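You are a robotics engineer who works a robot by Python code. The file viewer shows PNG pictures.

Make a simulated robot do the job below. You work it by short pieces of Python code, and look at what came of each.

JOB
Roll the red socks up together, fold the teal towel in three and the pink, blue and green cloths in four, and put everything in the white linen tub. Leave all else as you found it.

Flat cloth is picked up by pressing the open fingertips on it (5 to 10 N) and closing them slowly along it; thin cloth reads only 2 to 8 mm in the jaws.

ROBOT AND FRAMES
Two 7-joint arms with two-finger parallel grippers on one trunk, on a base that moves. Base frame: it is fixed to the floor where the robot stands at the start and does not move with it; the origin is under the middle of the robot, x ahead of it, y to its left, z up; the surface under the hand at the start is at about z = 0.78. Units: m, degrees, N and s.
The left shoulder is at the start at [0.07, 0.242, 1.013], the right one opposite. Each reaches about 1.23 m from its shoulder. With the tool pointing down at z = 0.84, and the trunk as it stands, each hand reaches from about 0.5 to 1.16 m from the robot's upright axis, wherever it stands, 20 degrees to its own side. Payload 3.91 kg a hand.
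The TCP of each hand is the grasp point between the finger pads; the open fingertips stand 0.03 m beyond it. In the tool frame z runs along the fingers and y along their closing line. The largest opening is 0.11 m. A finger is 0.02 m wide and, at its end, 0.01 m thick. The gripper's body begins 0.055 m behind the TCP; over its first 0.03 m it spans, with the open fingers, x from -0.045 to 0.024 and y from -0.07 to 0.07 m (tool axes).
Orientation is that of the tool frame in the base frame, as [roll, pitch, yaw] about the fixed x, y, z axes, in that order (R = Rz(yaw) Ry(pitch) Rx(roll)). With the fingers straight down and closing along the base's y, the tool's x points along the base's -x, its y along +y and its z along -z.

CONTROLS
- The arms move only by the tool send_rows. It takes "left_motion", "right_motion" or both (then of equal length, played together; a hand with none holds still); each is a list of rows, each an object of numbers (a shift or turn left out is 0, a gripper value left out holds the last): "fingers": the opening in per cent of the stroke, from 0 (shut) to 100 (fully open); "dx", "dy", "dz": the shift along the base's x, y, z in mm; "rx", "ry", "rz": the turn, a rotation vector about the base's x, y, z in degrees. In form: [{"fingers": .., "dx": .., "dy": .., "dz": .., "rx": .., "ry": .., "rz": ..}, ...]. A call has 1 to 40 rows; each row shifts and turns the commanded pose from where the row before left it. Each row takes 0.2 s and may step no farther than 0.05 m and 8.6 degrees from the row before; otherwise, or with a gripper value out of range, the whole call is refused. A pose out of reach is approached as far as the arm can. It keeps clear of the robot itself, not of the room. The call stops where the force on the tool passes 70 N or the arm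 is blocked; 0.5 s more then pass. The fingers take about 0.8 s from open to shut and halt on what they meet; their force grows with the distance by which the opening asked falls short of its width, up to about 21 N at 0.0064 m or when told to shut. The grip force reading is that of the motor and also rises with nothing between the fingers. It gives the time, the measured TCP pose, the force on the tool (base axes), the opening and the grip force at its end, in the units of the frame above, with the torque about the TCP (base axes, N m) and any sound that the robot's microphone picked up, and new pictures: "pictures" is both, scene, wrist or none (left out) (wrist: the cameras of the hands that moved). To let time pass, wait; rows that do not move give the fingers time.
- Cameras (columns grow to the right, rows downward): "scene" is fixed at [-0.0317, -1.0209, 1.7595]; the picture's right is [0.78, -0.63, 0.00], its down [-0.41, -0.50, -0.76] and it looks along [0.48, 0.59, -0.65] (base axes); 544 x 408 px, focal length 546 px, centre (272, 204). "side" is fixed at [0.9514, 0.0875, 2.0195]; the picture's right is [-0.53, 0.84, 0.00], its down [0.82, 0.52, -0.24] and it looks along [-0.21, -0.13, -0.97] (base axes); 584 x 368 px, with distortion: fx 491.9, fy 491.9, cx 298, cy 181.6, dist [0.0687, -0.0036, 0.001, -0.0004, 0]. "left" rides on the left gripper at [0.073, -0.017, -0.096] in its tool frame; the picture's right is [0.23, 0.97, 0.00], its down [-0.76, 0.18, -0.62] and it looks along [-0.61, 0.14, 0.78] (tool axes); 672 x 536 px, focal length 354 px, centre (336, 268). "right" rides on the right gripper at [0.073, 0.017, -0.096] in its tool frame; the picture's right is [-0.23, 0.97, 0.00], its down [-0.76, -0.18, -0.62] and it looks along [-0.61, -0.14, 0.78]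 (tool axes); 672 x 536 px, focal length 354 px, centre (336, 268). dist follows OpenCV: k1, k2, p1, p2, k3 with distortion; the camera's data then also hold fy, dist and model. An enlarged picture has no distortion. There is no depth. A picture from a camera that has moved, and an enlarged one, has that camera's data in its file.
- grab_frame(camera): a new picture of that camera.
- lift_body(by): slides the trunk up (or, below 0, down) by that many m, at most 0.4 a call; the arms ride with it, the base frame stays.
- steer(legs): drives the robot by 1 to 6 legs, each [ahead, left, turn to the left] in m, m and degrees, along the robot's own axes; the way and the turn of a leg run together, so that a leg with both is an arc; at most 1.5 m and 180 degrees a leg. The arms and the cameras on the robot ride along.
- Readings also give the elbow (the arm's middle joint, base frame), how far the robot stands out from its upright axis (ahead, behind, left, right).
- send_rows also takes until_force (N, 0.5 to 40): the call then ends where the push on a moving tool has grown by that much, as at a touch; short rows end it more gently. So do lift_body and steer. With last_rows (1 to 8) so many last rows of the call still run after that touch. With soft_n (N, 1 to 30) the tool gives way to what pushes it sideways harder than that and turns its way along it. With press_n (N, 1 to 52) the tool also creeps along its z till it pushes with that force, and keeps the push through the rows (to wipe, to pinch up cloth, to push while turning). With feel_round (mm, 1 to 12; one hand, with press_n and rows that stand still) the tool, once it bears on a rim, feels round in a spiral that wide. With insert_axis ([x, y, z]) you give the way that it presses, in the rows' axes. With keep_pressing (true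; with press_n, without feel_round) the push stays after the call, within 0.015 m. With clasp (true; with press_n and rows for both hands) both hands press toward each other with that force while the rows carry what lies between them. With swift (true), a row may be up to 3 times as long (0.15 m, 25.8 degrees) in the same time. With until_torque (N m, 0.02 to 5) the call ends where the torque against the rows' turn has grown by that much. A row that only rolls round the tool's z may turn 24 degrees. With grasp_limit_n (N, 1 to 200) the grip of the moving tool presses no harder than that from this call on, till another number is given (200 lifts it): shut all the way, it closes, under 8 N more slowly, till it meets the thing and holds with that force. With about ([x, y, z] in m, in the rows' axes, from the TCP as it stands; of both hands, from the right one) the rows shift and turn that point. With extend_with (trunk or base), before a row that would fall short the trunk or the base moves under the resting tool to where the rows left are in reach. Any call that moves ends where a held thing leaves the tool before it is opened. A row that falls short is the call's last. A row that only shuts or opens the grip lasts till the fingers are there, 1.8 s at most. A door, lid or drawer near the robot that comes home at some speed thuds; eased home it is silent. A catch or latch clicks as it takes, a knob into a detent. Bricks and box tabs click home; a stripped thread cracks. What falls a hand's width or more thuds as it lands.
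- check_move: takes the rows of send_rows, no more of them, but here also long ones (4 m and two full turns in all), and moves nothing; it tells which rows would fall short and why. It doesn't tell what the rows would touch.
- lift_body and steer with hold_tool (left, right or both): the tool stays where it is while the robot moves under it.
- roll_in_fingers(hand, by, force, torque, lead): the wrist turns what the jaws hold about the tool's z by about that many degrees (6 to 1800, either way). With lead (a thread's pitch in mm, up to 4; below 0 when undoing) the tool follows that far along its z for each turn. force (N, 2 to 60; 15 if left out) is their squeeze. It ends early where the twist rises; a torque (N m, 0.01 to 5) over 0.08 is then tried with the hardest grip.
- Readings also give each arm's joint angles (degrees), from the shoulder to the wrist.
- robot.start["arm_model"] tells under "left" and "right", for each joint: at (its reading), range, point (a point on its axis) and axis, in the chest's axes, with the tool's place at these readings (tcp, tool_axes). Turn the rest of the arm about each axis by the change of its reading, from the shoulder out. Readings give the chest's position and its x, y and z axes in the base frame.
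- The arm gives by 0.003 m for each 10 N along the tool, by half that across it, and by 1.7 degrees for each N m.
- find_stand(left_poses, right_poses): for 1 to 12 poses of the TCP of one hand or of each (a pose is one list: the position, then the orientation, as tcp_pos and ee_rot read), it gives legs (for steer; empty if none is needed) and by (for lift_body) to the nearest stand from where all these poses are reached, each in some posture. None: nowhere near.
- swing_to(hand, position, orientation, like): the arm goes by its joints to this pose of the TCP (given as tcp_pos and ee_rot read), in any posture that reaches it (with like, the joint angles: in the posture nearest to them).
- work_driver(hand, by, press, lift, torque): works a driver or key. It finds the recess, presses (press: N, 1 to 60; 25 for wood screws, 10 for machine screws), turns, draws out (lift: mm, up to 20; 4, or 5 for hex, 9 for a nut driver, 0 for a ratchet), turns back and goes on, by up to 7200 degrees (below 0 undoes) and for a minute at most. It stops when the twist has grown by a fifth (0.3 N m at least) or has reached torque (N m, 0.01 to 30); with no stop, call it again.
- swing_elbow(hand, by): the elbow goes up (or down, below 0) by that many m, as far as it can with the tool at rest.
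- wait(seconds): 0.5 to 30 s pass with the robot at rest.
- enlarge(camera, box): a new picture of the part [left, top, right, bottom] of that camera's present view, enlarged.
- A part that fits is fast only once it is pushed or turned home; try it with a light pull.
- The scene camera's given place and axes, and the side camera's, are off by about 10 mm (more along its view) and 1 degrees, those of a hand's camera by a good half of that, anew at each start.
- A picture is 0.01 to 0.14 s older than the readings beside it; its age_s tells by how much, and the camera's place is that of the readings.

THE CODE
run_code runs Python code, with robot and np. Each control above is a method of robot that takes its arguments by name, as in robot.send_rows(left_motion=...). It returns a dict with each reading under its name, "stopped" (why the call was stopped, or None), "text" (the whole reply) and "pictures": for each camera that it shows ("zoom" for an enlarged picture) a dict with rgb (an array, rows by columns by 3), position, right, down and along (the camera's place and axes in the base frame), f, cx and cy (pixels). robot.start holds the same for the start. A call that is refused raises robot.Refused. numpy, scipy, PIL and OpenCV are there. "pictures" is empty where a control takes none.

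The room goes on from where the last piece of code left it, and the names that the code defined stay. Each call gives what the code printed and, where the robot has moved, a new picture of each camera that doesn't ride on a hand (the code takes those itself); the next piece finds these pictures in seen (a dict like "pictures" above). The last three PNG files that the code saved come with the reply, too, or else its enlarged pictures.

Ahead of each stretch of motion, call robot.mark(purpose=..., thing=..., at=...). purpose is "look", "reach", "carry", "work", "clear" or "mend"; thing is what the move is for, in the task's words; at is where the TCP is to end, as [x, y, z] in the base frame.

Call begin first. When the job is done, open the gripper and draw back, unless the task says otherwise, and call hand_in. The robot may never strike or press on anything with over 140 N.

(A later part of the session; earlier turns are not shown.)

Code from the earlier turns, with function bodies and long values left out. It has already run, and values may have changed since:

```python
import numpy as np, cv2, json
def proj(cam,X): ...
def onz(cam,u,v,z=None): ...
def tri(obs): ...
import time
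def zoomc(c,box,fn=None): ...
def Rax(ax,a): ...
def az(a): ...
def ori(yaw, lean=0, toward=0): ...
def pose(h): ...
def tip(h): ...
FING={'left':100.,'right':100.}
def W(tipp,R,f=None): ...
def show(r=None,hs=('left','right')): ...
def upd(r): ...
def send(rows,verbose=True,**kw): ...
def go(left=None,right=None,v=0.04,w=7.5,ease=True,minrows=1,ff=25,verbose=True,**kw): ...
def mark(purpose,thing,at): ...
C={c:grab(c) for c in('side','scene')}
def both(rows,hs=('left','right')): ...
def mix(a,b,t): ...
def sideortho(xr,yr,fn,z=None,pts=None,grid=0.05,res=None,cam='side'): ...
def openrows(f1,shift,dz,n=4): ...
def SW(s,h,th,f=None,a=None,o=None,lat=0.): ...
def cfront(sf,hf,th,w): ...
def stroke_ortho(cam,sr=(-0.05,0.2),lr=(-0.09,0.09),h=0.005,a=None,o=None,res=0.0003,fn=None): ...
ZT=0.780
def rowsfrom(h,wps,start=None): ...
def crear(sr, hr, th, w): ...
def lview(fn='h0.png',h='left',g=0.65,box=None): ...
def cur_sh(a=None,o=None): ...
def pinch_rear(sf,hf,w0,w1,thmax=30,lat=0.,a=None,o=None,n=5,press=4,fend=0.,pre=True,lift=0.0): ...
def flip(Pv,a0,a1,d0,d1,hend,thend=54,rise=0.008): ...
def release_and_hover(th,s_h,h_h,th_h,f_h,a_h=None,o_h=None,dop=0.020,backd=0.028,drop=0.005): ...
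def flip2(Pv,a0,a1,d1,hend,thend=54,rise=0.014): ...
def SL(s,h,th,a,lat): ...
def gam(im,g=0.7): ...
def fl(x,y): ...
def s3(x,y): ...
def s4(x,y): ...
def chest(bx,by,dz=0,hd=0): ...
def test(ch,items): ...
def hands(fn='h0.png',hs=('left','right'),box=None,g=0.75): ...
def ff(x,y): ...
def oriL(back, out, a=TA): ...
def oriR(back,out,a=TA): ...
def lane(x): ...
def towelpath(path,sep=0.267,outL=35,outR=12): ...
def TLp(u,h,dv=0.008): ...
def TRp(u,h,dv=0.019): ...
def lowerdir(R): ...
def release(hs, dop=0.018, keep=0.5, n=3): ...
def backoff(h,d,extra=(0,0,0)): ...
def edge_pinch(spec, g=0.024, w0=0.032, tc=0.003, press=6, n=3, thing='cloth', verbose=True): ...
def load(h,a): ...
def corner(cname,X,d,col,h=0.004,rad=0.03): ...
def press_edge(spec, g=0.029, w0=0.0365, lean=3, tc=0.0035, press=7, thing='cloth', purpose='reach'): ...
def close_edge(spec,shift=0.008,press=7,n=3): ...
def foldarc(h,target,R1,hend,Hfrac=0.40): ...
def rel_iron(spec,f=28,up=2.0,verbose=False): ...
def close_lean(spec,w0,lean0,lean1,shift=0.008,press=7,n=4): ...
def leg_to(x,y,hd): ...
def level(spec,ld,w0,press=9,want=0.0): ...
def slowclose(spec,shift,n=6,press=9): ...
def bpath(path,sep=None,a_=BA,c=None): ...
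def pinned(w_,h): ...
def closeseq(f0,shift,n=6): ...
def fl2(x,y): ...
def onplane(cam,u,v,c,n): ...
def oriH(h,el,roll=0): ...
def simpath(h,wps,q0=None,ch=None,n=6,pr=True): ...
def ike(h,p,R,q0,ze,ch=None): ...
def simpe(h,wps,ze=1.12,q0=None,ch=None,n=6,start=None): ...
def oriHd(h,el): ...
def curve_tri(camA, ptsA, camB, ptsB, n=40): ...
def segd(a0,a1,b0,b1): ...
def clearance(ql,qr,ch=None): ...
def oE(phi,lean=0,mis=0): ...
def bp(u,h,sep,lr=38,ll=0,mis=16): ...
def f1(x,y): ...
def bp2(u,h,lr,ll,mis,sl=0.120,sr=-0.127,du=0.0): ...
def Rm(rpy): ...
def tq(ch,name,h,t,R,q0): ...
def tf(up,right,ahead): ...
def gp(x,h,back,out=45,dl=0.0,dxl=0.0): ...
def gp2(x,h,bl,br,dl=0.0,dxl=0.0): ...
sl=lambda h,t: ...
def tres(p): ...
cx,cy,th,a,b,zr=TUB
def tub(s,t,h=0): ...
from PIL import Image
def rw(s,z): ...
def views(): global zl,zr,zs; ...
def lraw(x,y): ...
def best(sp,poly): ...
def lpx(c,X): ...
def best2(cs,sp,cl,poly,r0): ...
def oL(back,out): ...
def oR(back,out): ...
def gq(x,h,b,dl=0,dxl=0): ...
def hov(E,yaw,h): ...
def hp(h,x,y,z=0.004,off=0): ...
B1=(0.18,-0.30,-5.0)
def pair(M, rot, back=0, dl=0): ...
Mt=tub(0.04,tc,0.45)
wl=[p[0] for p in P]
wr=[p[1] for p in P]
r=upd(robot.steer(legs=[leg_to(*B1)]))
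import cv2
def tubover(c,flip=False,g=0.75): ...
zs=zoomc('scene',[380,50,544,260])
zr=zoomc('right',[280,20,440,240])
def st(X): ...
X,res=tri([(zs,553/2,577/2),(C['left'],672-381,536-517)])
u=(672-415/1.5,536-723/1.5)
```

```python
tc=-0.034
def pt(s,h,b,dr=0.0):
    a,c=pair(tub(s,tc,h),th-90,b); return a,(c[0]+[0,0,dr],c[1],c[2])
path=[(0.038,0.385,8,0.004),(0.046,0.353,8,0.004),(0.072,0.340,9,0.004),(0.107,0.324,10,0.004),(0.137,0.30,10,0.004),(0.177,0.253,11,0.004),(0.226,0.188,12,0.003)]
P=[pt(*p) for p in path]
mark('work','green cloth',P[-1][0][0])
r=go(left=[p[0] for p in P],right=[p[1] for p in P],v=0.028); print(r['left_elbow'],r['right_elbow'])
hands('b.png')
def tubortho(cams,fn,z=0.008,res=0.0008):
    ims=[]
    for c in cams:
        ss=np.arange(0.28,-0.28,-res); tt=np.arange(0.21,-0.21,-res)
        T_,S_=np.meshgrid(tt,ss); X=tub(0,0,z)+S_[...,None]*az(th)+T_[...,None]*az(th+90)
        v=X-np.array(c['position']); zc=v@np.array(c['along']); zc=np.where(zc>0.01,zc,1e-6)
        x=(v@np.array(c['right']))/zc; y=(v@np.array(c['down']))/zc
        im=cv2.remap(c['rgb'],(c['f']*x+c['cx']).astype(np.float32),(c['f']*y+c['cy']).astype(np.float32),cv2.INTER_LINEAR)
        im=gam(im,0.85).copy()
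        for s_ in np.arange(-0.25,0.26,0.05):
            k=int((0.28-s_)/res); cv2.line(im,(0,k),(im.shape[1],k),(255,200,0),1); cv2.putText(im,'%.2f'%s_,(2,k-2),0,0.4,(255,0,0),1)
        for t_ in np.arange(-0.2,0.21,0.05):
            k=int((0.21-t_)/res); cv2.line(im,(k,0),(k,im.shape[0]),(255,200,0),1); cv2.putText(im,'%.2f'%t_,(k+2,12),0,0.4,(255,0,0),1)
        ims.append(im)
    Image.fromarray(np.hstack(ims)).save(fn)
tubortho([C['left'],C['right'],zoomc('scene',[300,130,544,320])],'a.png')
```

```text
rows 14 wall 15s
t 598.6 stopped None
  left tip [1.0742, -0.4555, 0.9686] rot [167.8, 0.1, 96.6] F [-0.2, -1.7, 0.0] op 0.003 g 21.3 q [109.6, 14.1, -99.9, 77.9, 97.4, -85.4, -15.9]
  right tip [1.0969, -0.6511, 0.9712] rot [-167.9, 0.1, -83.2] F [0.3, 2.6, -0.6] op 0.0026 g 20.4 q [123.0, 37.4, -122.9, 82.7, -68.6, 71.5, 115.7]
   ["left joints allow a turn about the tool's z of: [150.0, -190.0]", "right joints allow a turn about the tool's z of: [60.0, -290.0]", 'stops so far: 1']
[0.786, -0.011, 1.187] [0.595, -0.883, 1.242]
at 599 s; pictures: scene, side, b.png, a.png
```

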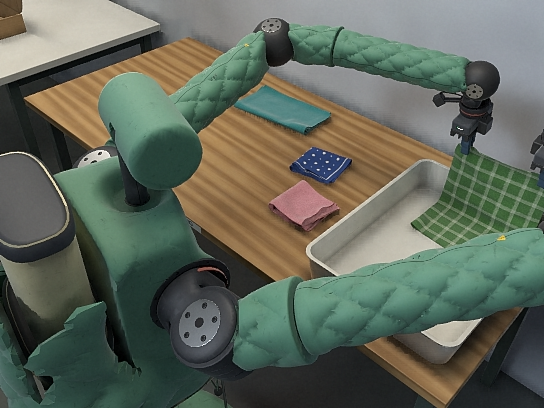

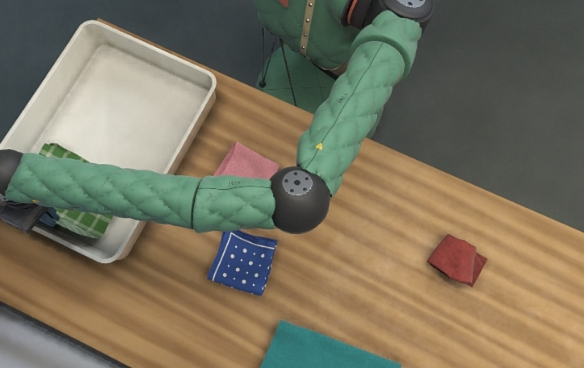

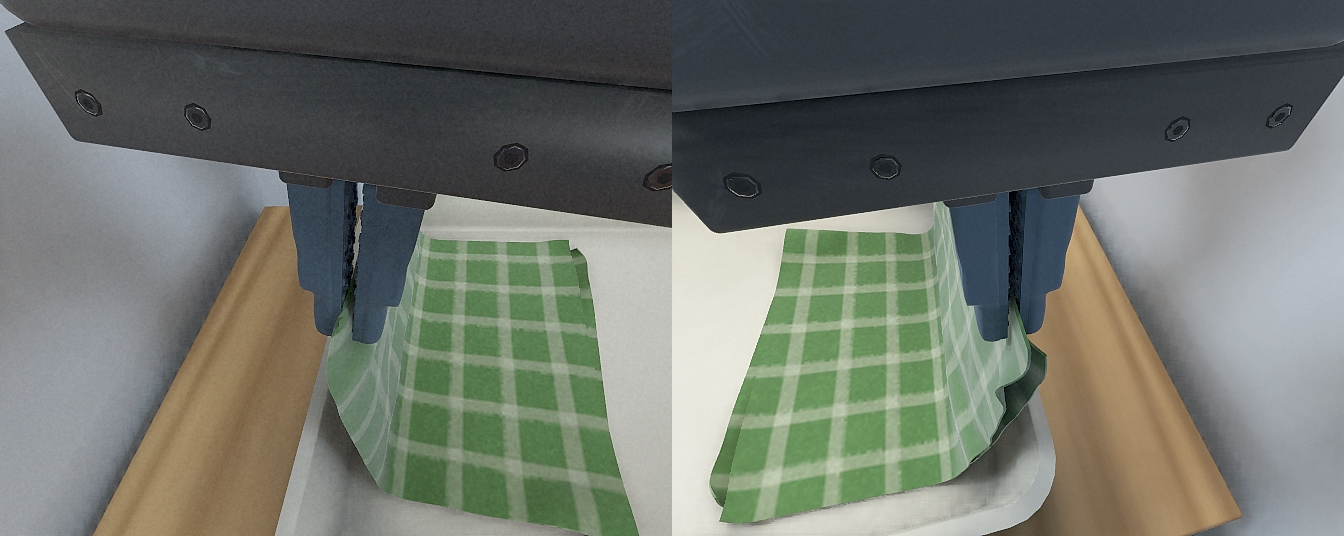

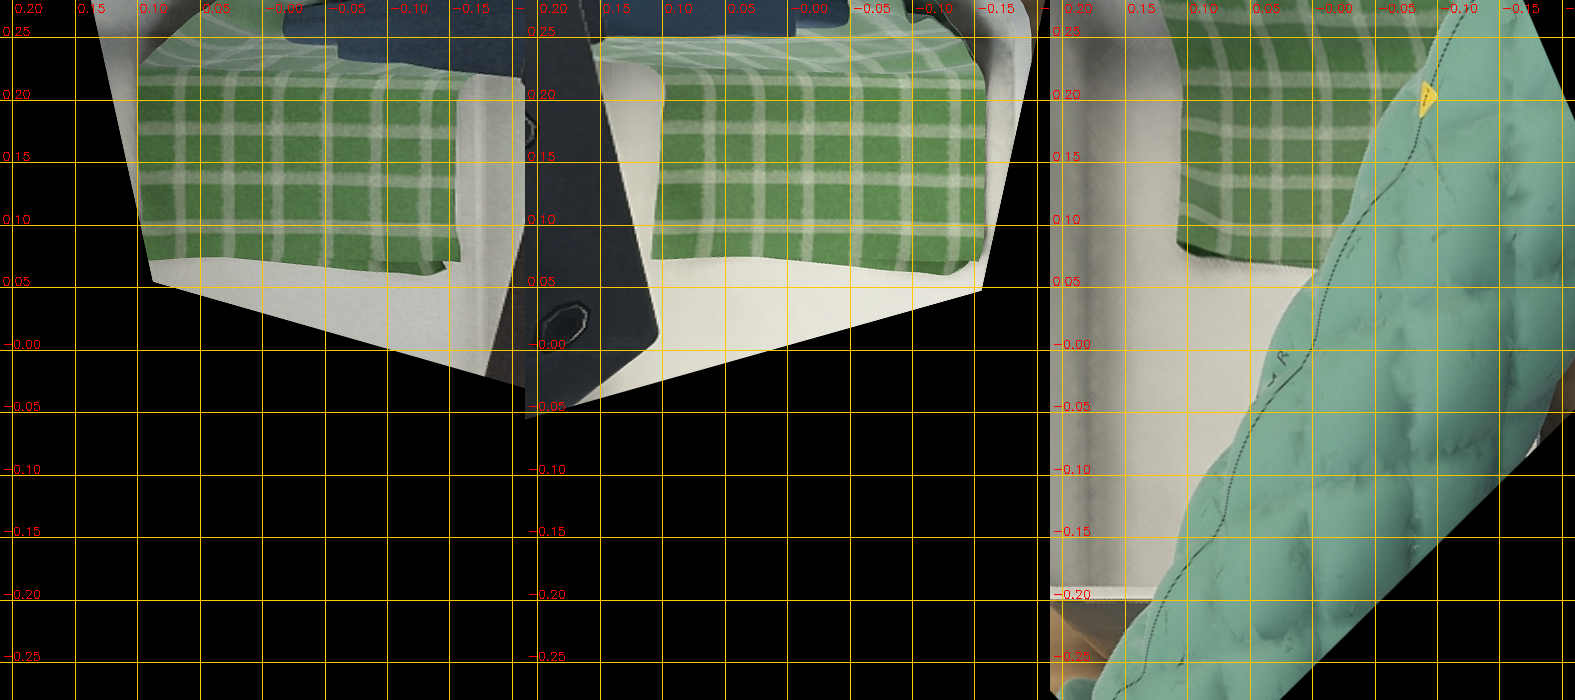

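```python
tc=-0.031
path=[(0.232,0.160,13,0.002),(0.205,0.128,16,0.002),(0.165,0.088,20,0.001),(0.127,0.051,24,0),(0.096,0.024,27,0)]
P=[pt(*p) for p in path]
mark('work','green cloth',P[-1][0][0])
r=go(left=[p[0] for p in P],right=[p[1] for p in P],v=0.022); print(r['left_elbow'],r['right_elbow'])
hands('b.png')
tubortho([C['left'],C['right'],zoomc('side',[0,10,250,280])],'a.png',z=0.012)
```

```text
rows 12 wall 20s
t 602.5 stopped None
  left tip [0.9461, -0.4698, 0.8045] rot [153.1, 0.0, 96.6] F [-0.8, -2.1, 0.3] op 0.0033 g 20.5 q [106.8, 15.1, -109.5, 104.4, 74.5, -76.4, 13.7]
  right tip [0.9681, -0.6655, 0.8044] rot [-153.2, -0.1, -83.6] F [0.6, 2.8, -0.4] op 0.0026 g 20.8 q [115.7, 55.6, -123.0, 112.9, -102.7, 55.2, 140.2]
   ["left joints allow a turn about the tool's z of: [180.0, -180.0]", "right joints allow a turn about the tool's z of: [30.0, -310.0]", 'stops so far: 1']
[0.795, -0.001, 1.156] [0.505, -1.001, 1.14]
at 603 s; pictures: scene, side, b.png, a.png
```

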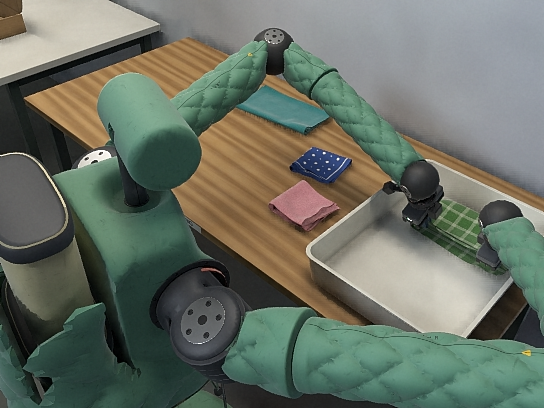

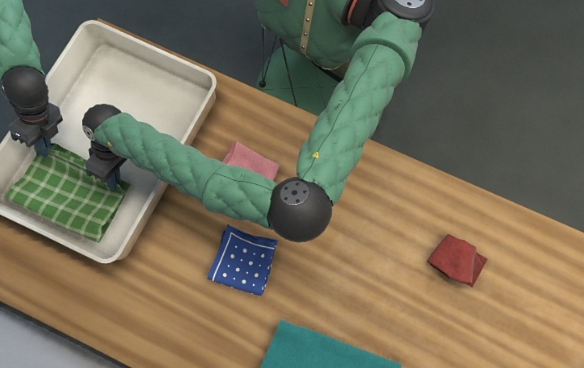

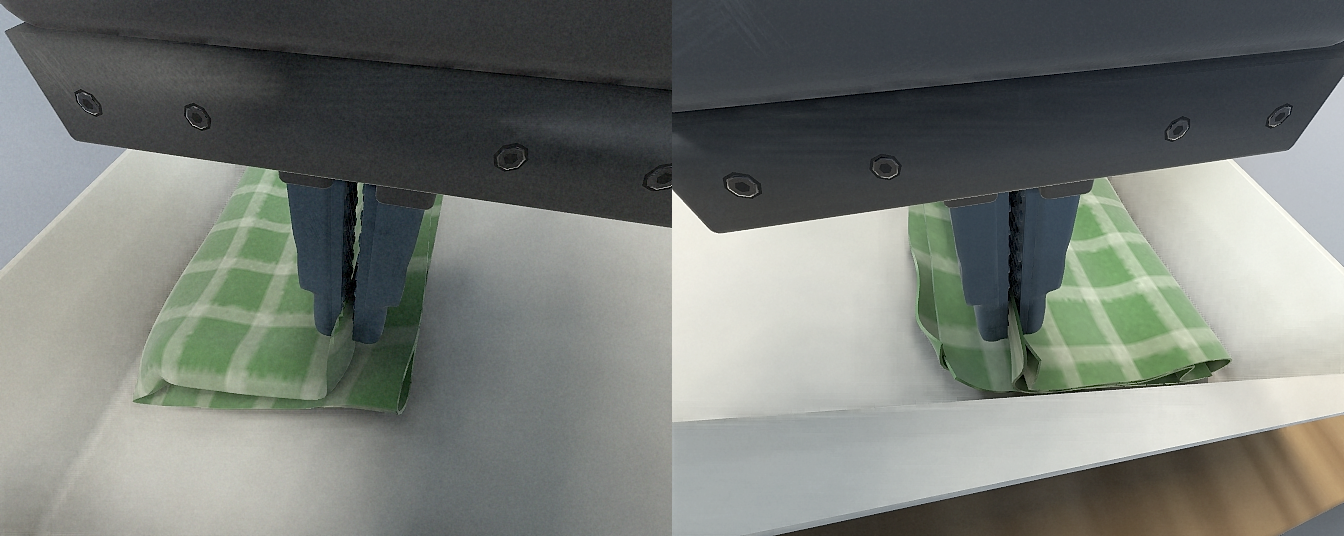

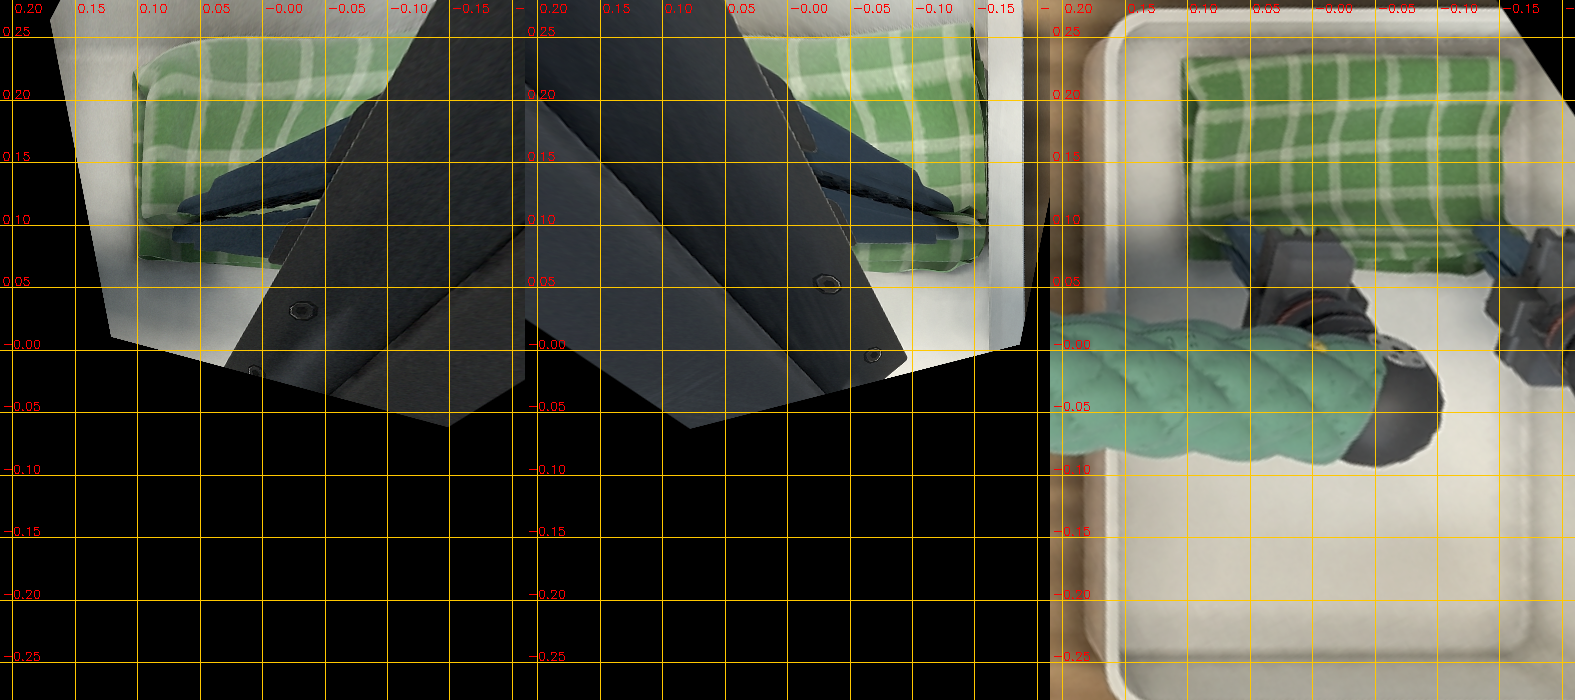

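```python
u=-az(th)*1000
def rr(s,z,**k): return dict(dx=float(u[0]*s),dy=float(u[1]*s),dz=z*1000.,**k)
mark('clear','green cloth',pose('left')[0]-0.026*az(th)+[0,0,0.075])
r=send(both([dict(fingers=13.),rr(0.004,0.002,fingers=13.),rr(0.008,0.007),rr(0.009,0.016),rr(0.005,0.025),rr(0.0,0.025)]))
hands('b.png')
tubortho([C['left'],C['right'],zoomc('side',[0,10,250,280])],'a.png',z=0.012)
zs=zoomc('scene',[250,130,370,240]); Image.fromarray(gam(zs['rgb'],0.8)).resize((1088,816)).save('c.png')
```

```text
rows 6 wall 7s
t 604.4 stopped None
  left tip [0.9205, -0.4733, 0.8796] rot [153.2, 0.0, 96.6] F [-0.7, -0.2, 0.1] op 0.0141 g 0.0 q [111.5, 15.7, -105.9, 106.5, 80.1, -79.9, 13.0]
  right tip [0.943, -0.6685, 0.8794] rot [-153.3, -0.1, -83.6] F [0.8, 0.6, -0.6] op 0.0148 g 0.0 q [121.6, 58.2, -120.9, 115.7, -97.1, 60.7, 137.6]
   ["left joints allow a turn about the tool's z of: [180.0, -160.0]", "right joints allow a turn about the tool's z of: [30.0, -310.0]", 'stops so far: 1']
at 605 s; pictures: scene, side, b.png, a.png, c.png
```

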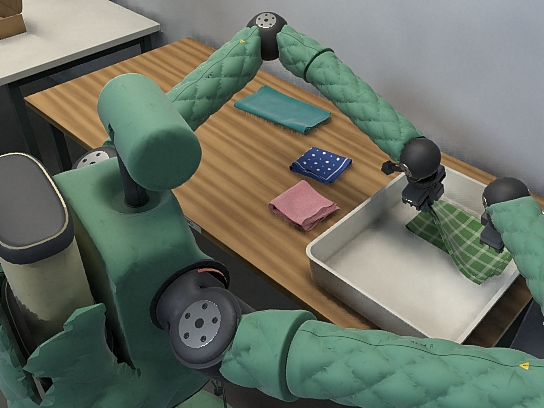

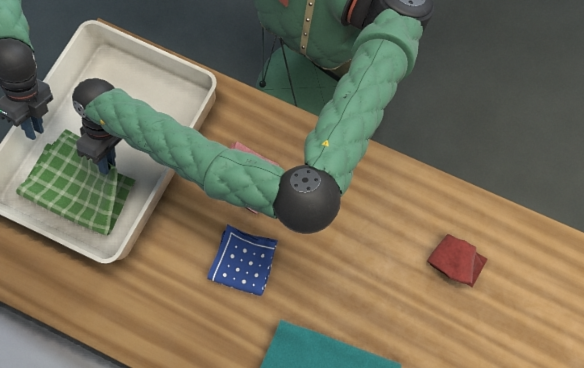

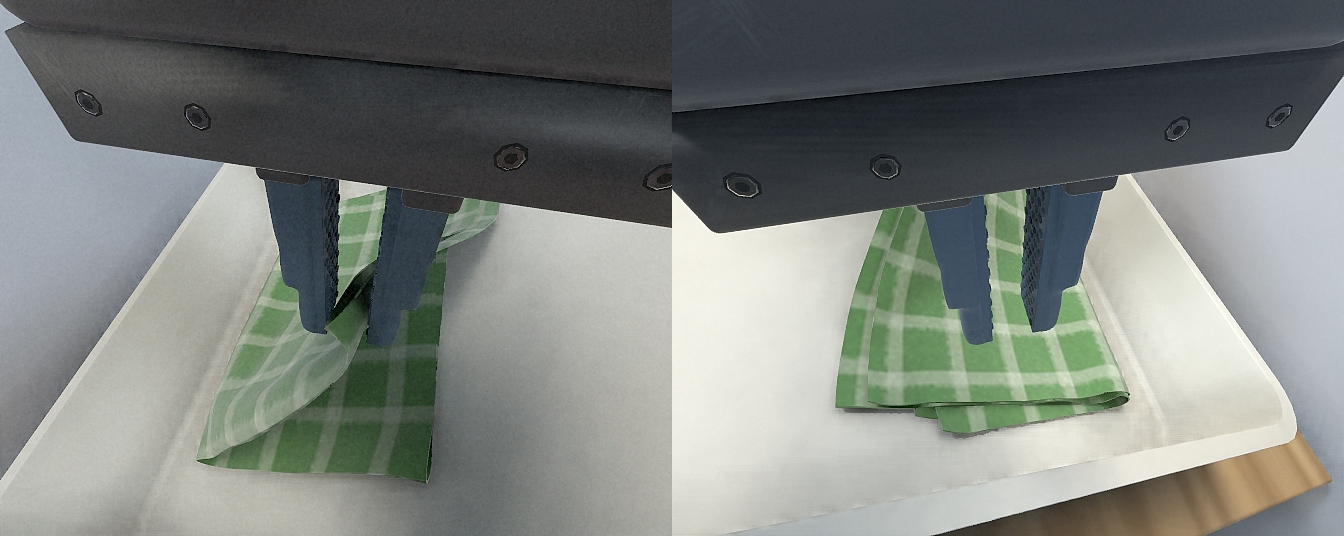

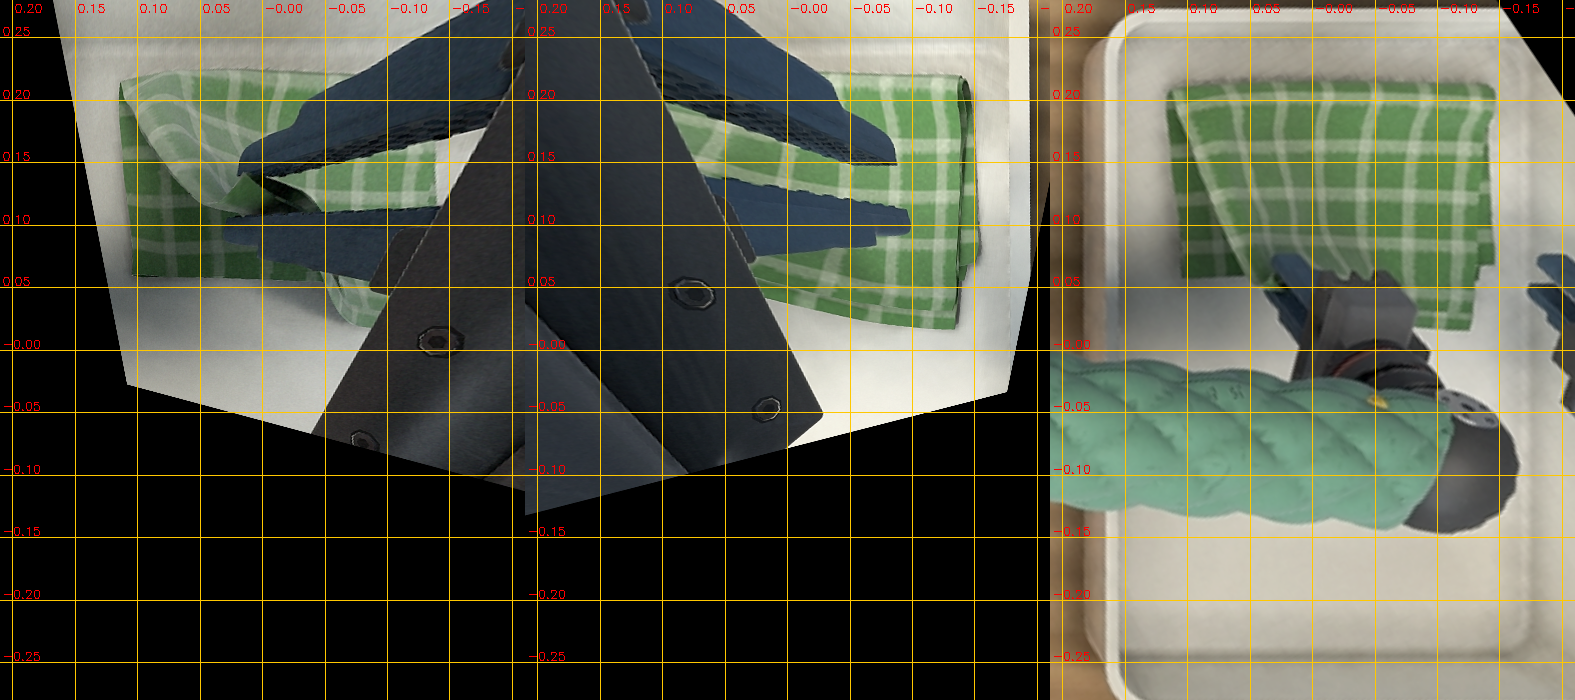

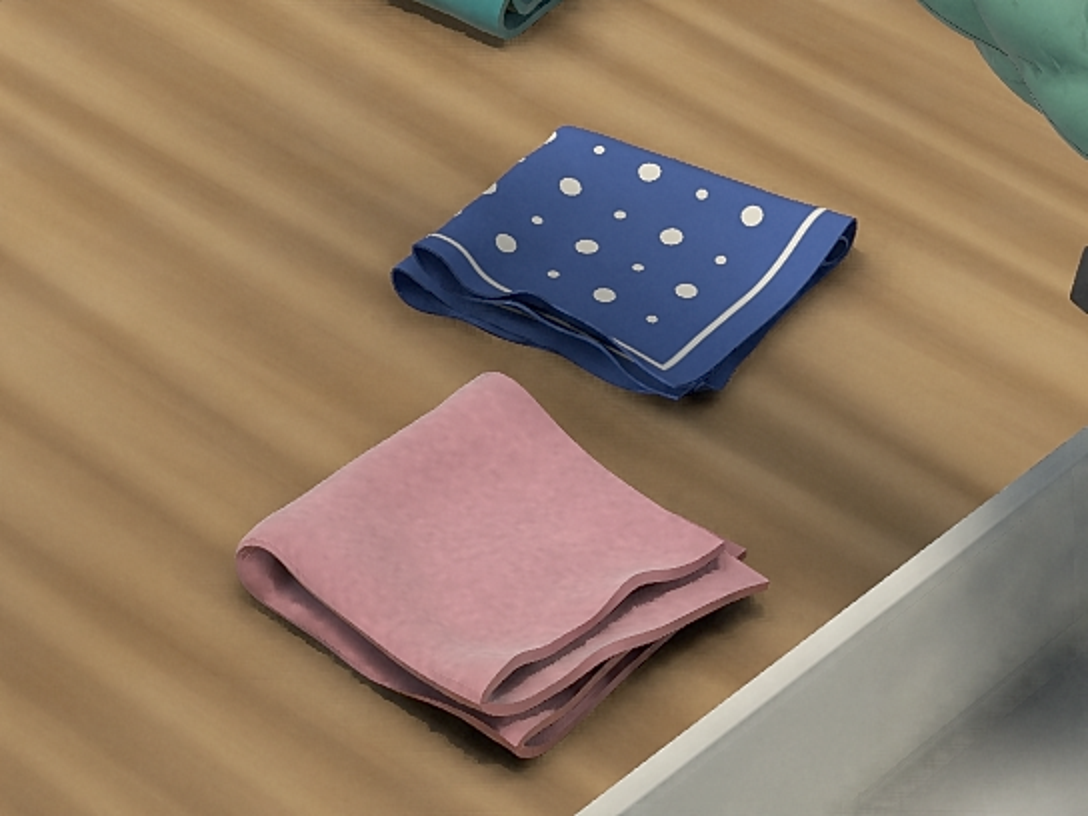

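```python
zl=zoomc('left',[170,40,490,360]); Image.fromarray(gam(zl['rgb'][::-1,::-1],0.7)).resize((1344,1072)).save('a.png')
zr=zoomc('right',[200,70,540,340]); Image.fromarray(gam(zr['rgb'][::-1,::-1],0.7)).resize((1344,1072)).save('b.png')
zs=zoomc('scene',[390,170,544,295]); Image.fromarray(gam(zs['rgb'],0.8)).resize((1088,816)).save('c.png')
```

```text
at 605 s; pictures: a.png, b.png, c.png
```

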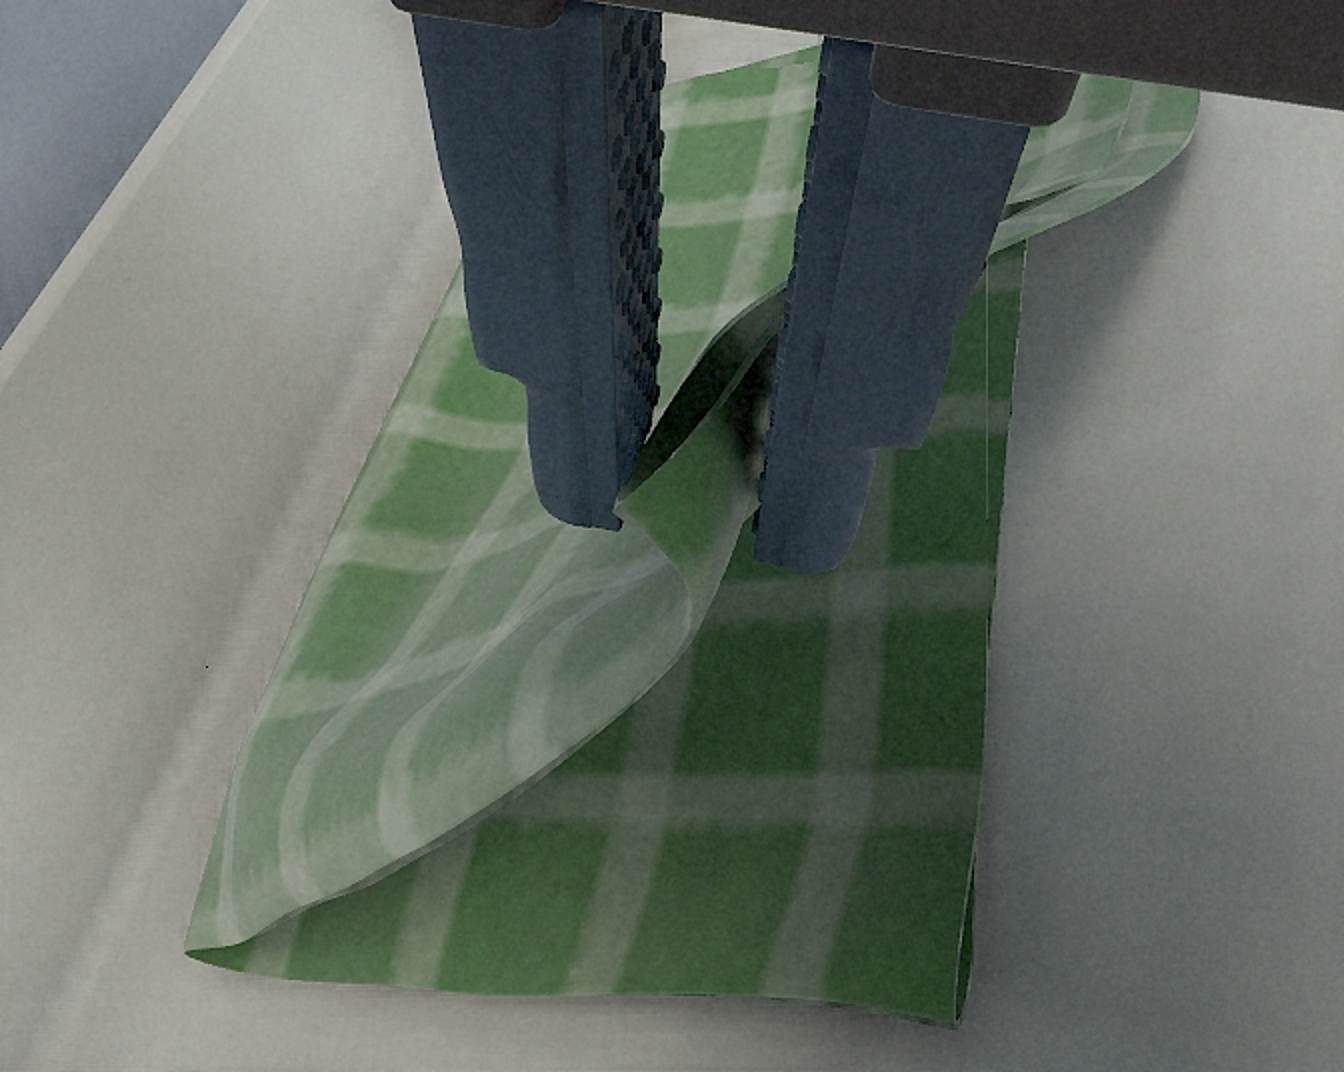

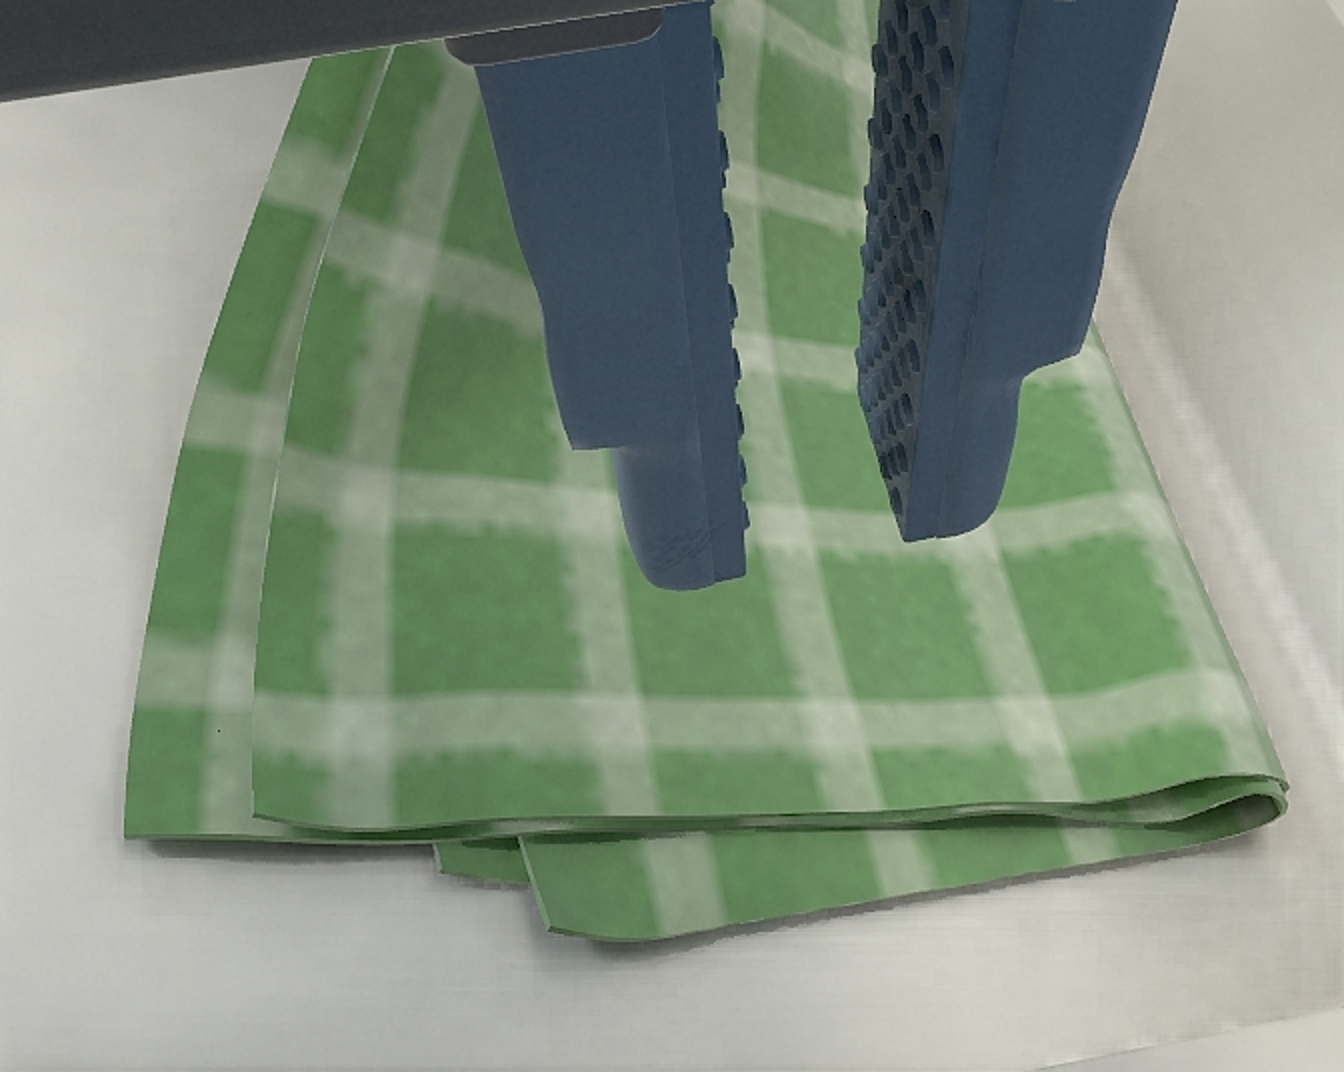

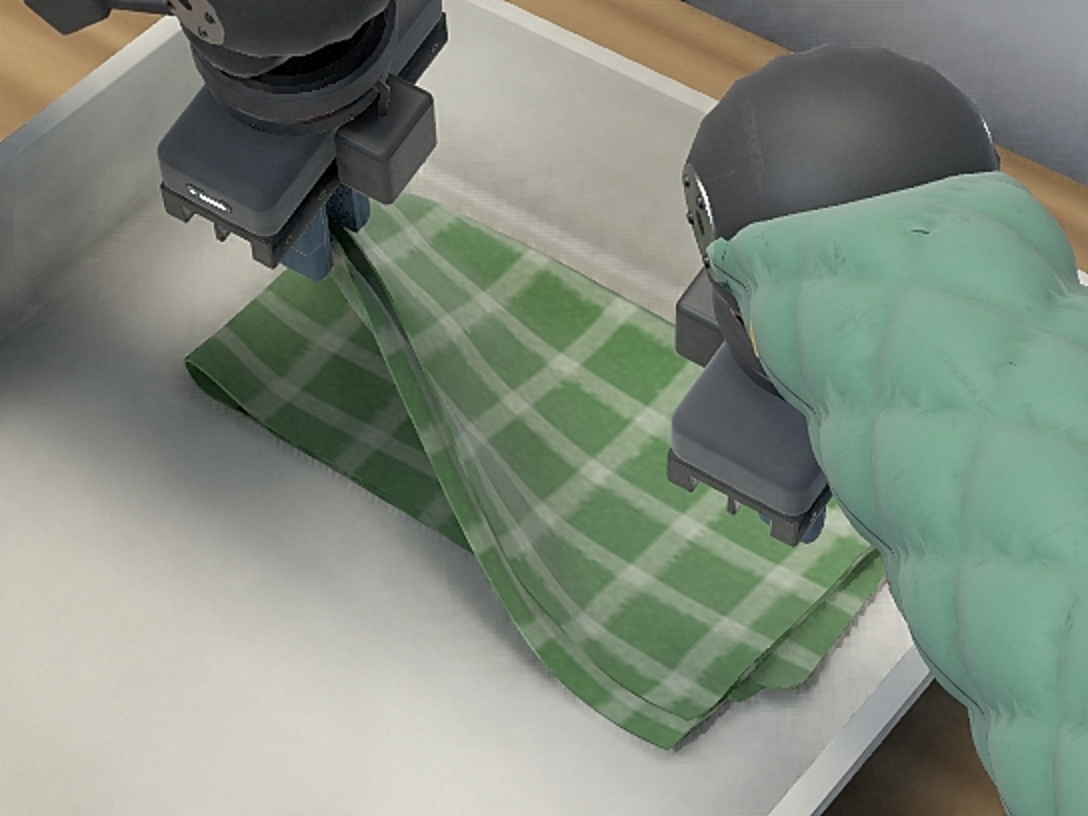

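```python
def rp(x,y,h=0.008): return st(onz(zr,672-x/2,536-y/2,ZT+h))
for n_,p in (('L3 corner',(125,836)),('L3',(138,690)),('L3',(190,420)),('L4 corner',(254,814)),('L4',(254,700)),('L4',(278,480)),('L1',(437,845)),('L2',(520,840)),('spine',(1285,795))): print(n_,rp(*p))
f=0.052/0.11*100
Eh=tub(0.060-0.026,-0.112,0.045)
Rv=ori(90+th,-2.3,th)
mark('mend','green cloth',W(Eh,Rv)[0])
pl,Rl=pose('left')
r=go(left=[(pl,Rl,0)],right=[W(Eh+[0,0,0.02],Rax(az(th+90),-8)@Rv,f),W(Eh,Rv,f)],v=0.02)
r=send({'left_motion':[dict(fingers=0.)]})
hands('b.png',box=[130,30,530,350])
```

```text
L3 corner [ 0.0172 -0.1315  0.008 ]
L3 [ 0.0176 -0.1118  0.008 ]
L3 [ 0.0227 -0.0669  0.008 ]
L4 corner [ 0.0327 -0.1297  0.008 ]
L4 [ 0.0325 -0.1136  0.008 ]
L4 [ 0.0358 -0.0772  0.008 ]
L1 [ 0.0568 -0.1356  0.008 ]
L2 [ 0.0687 -0.1358  0.008 ]
spine [ 0.2222 -0.1383  0.008 ]
Traceback (most recent call last):
  File "code214", line 9, in <module>
    r=go(left=[(pl,Rl,0)],right=[W(Eh+[0,0,0.02],Rax(az(th+90),-8)@Rv,f),W(Eh,Rv,f)],v=0.02)
  File "code8", line 76, in go
    return send(mkrows(left,right,v,w,ease=ease,minrows=minrows,ff=ff),verbose,**kw)
                ~~~~~~^^^^^^^^^^^^^^^^^^^^^^^^^^^^^^^^^^^^^^^^^^^^^^^^
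  File "code8", line 23, in mkrows
    assert len(wp)==n
           ^^^^^^^^^^
AssertionError
at 605 s; pictures: none, as the robot has not moved
```

```python
w0=0.050; f=w0/0.11*100
Eh=tub(0.055-w0/2,-0.110,0.04)
mark('mend','green cloth',W(Eh,Rv)[0])
r=go(left=[(pl,Rl,0),(pl,Rl,0)],right=[W(Eh+[0,0,0.025],Rax(az(th+90),-8)@Rv,f),W(Eh,Rv,f)],v=0.02)
hands('b.png',box=[130,30,530,350])
```

```text
rows 6 wall 6s
t 606.3 stopped None
  left tip [0.9203, -0.4729, 0.8794] rot [153.2, -0.2, 96.5] F [-0.9, -0.4, 0.1] op 0.0033 g 20.9 q [111.5, 15.7, -105.9, 106.6, 80.1, -80.1, 13.0]
  right tip [0.9004, -0.6532, 0.8206] rot [-177.5, 0.0, -83.6] F [0.8, 0.4, -0.2] op 0.0496 g 0.2 q [118.2, 52.1, -122.4, 110.5, -79.3, 73.5, 131.2]
   ["left joints allow a turn about the tool's z of: [180.0, -160.0]", "right joints allow a turn about the tool's z of: [40.0, -300.0]", 'stops so far: 1']
at 606 s; pictures: scene, side, b.png
```

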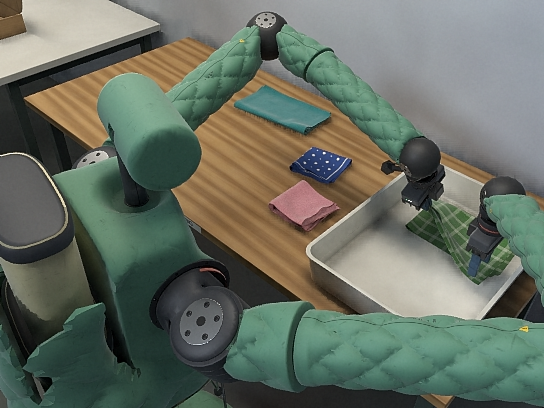

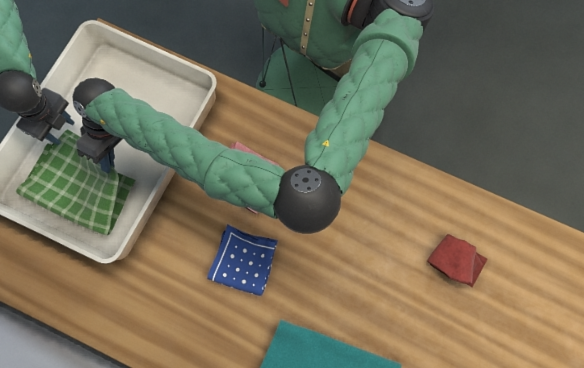

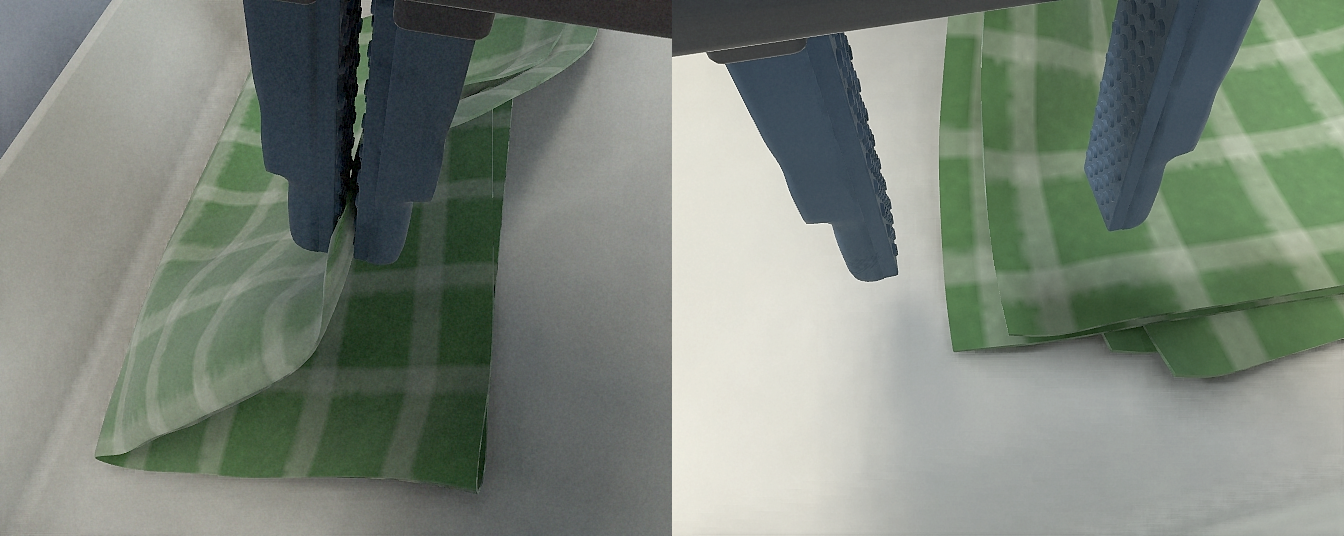

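```python
E=tub(0.0175,-0.110)
spec={'right':((E[0],E[1]),th,90+th,0)}
ld=press_edge(spec,g=0.0345,w0=0.050,lean=2.6,tc=0.0035+0.006,press=8,thing='green cloth',purpose='mend')
print(st(tip('right')))
hands('b.png',hs=('right',),box=[200,130,470,345])
```

```text
loads {'right': 0.0194} {'right': (np.float64(0.7858), [0.0, -0.5, 8.8])}
[ 0.0275 -0.1093  0.0058]
at 609 s; pictures: scene, side, b.png
```

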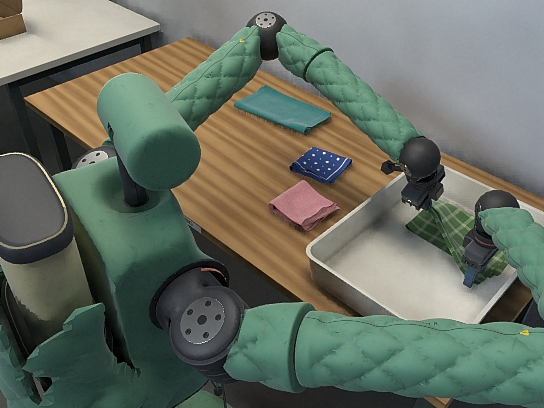

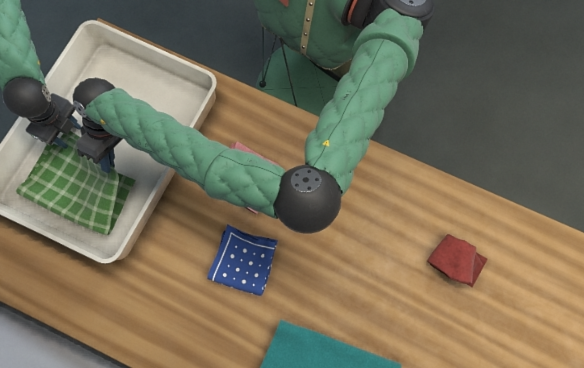

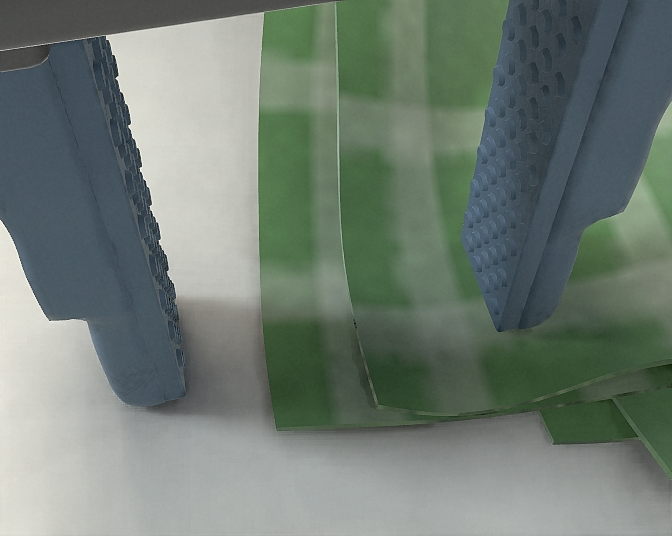

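```python
rows=closeseq(FING['right'],0.020*az(th),6)
ax=-az(th+90)
for k,a_ in ((0,1.2),(1,0.6)): rows[k].update(rx=float(ax[0]*a_),ry=float(ax[1]*a_))
mark('mend','green cloth',pose('right')[0]+0.02*az(th))
r=send({'right_motion':rows},press_n=8.5)
r=send({'right_motion':[dict(fingers=0.,dz=3),dict(fingers=0.,dz=8),dict(fingers=0.,dz=12),dict(dz=8)]})
print(st(tip('right')))
hands('b.png',box=[130,30,530,350])
```

```text
rows 10 wall 12s
t 612.2 stopped None
  right tip [0.9192, -0.6496, 0.7863] rot [-175.3, -0.4, -83.2] F [-0.5, 0.4, 8.6] op 0.0033 g 21.2 q [114.8, 51.0, -122.2, 109.1, -83.2, 70.1, 131.8]
   ["right joints allow a turn about the tool's z of: [40.0, -300.0]", 'stops so far: 1']
rows 4 wall 4s
t 613.4 stopped None
  right tip [0.9185, -0.6507, 0.8141] rot [-175.5, -0.3, -83.2] F [0.6, 0.1, -0.7] op 0.0033 g 20.7 q [116.3, 51.5, -120.9, 109.1, -81.5, 72.5, 131.1]
   ["right joints allow a turn about the tool's z of: [40.0, -300.0]", 'stops so far: 1']
[ 0.0479 -0.1097  0.0341]
at 614 s; pictures: scene, side, b.png
```

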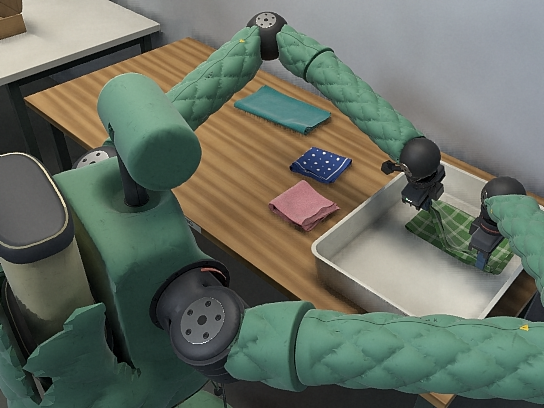

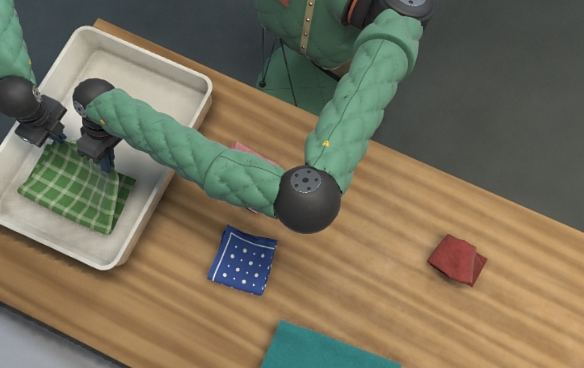

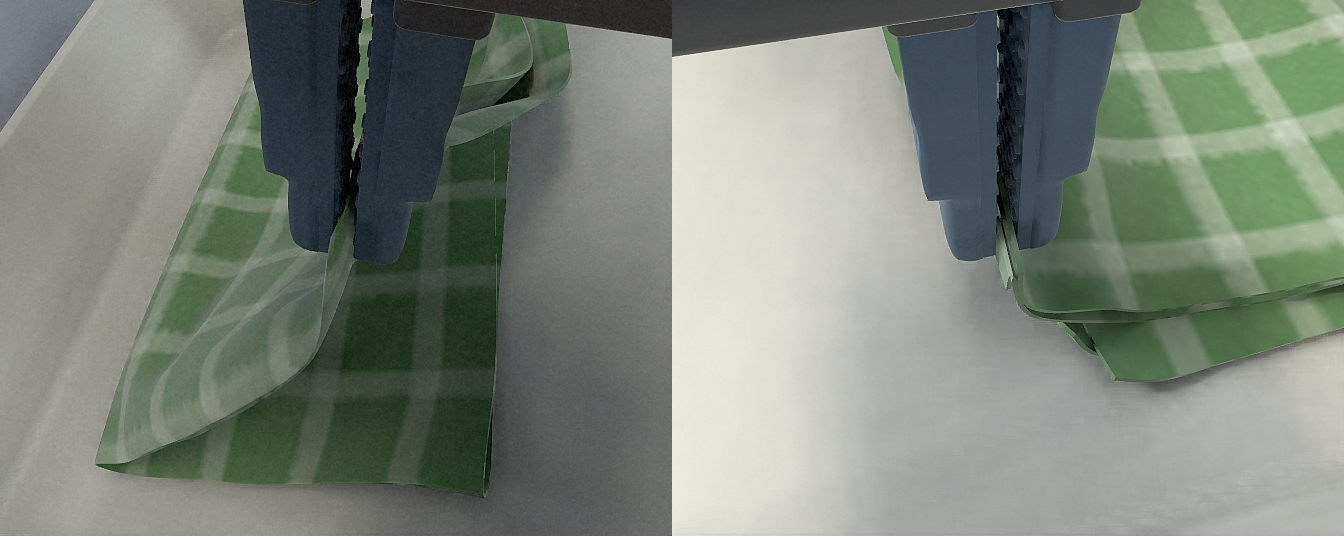

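```python
zr=zoomc('right',[250,130,400,250]); Image.fromarray(gam(zr['rgb'][::-1,::-1],0.7)).resize((1344,1072)).save('b.png')
zs=zoomc('scene',[420,200,530,285]); Image.fromarray(gam(zs['rgb'],0.8)).resize((1088,816)).save('c.png')
zd=zoomc('side',[0,10,250,280]); zsc=zoomc('scene',[300,130,544,330])
tubortho([zd,zsc],'a.png',z=0.091,res=0.0007)
```

```text
at 614 s; pictures: b.png, c.png, a.png
```

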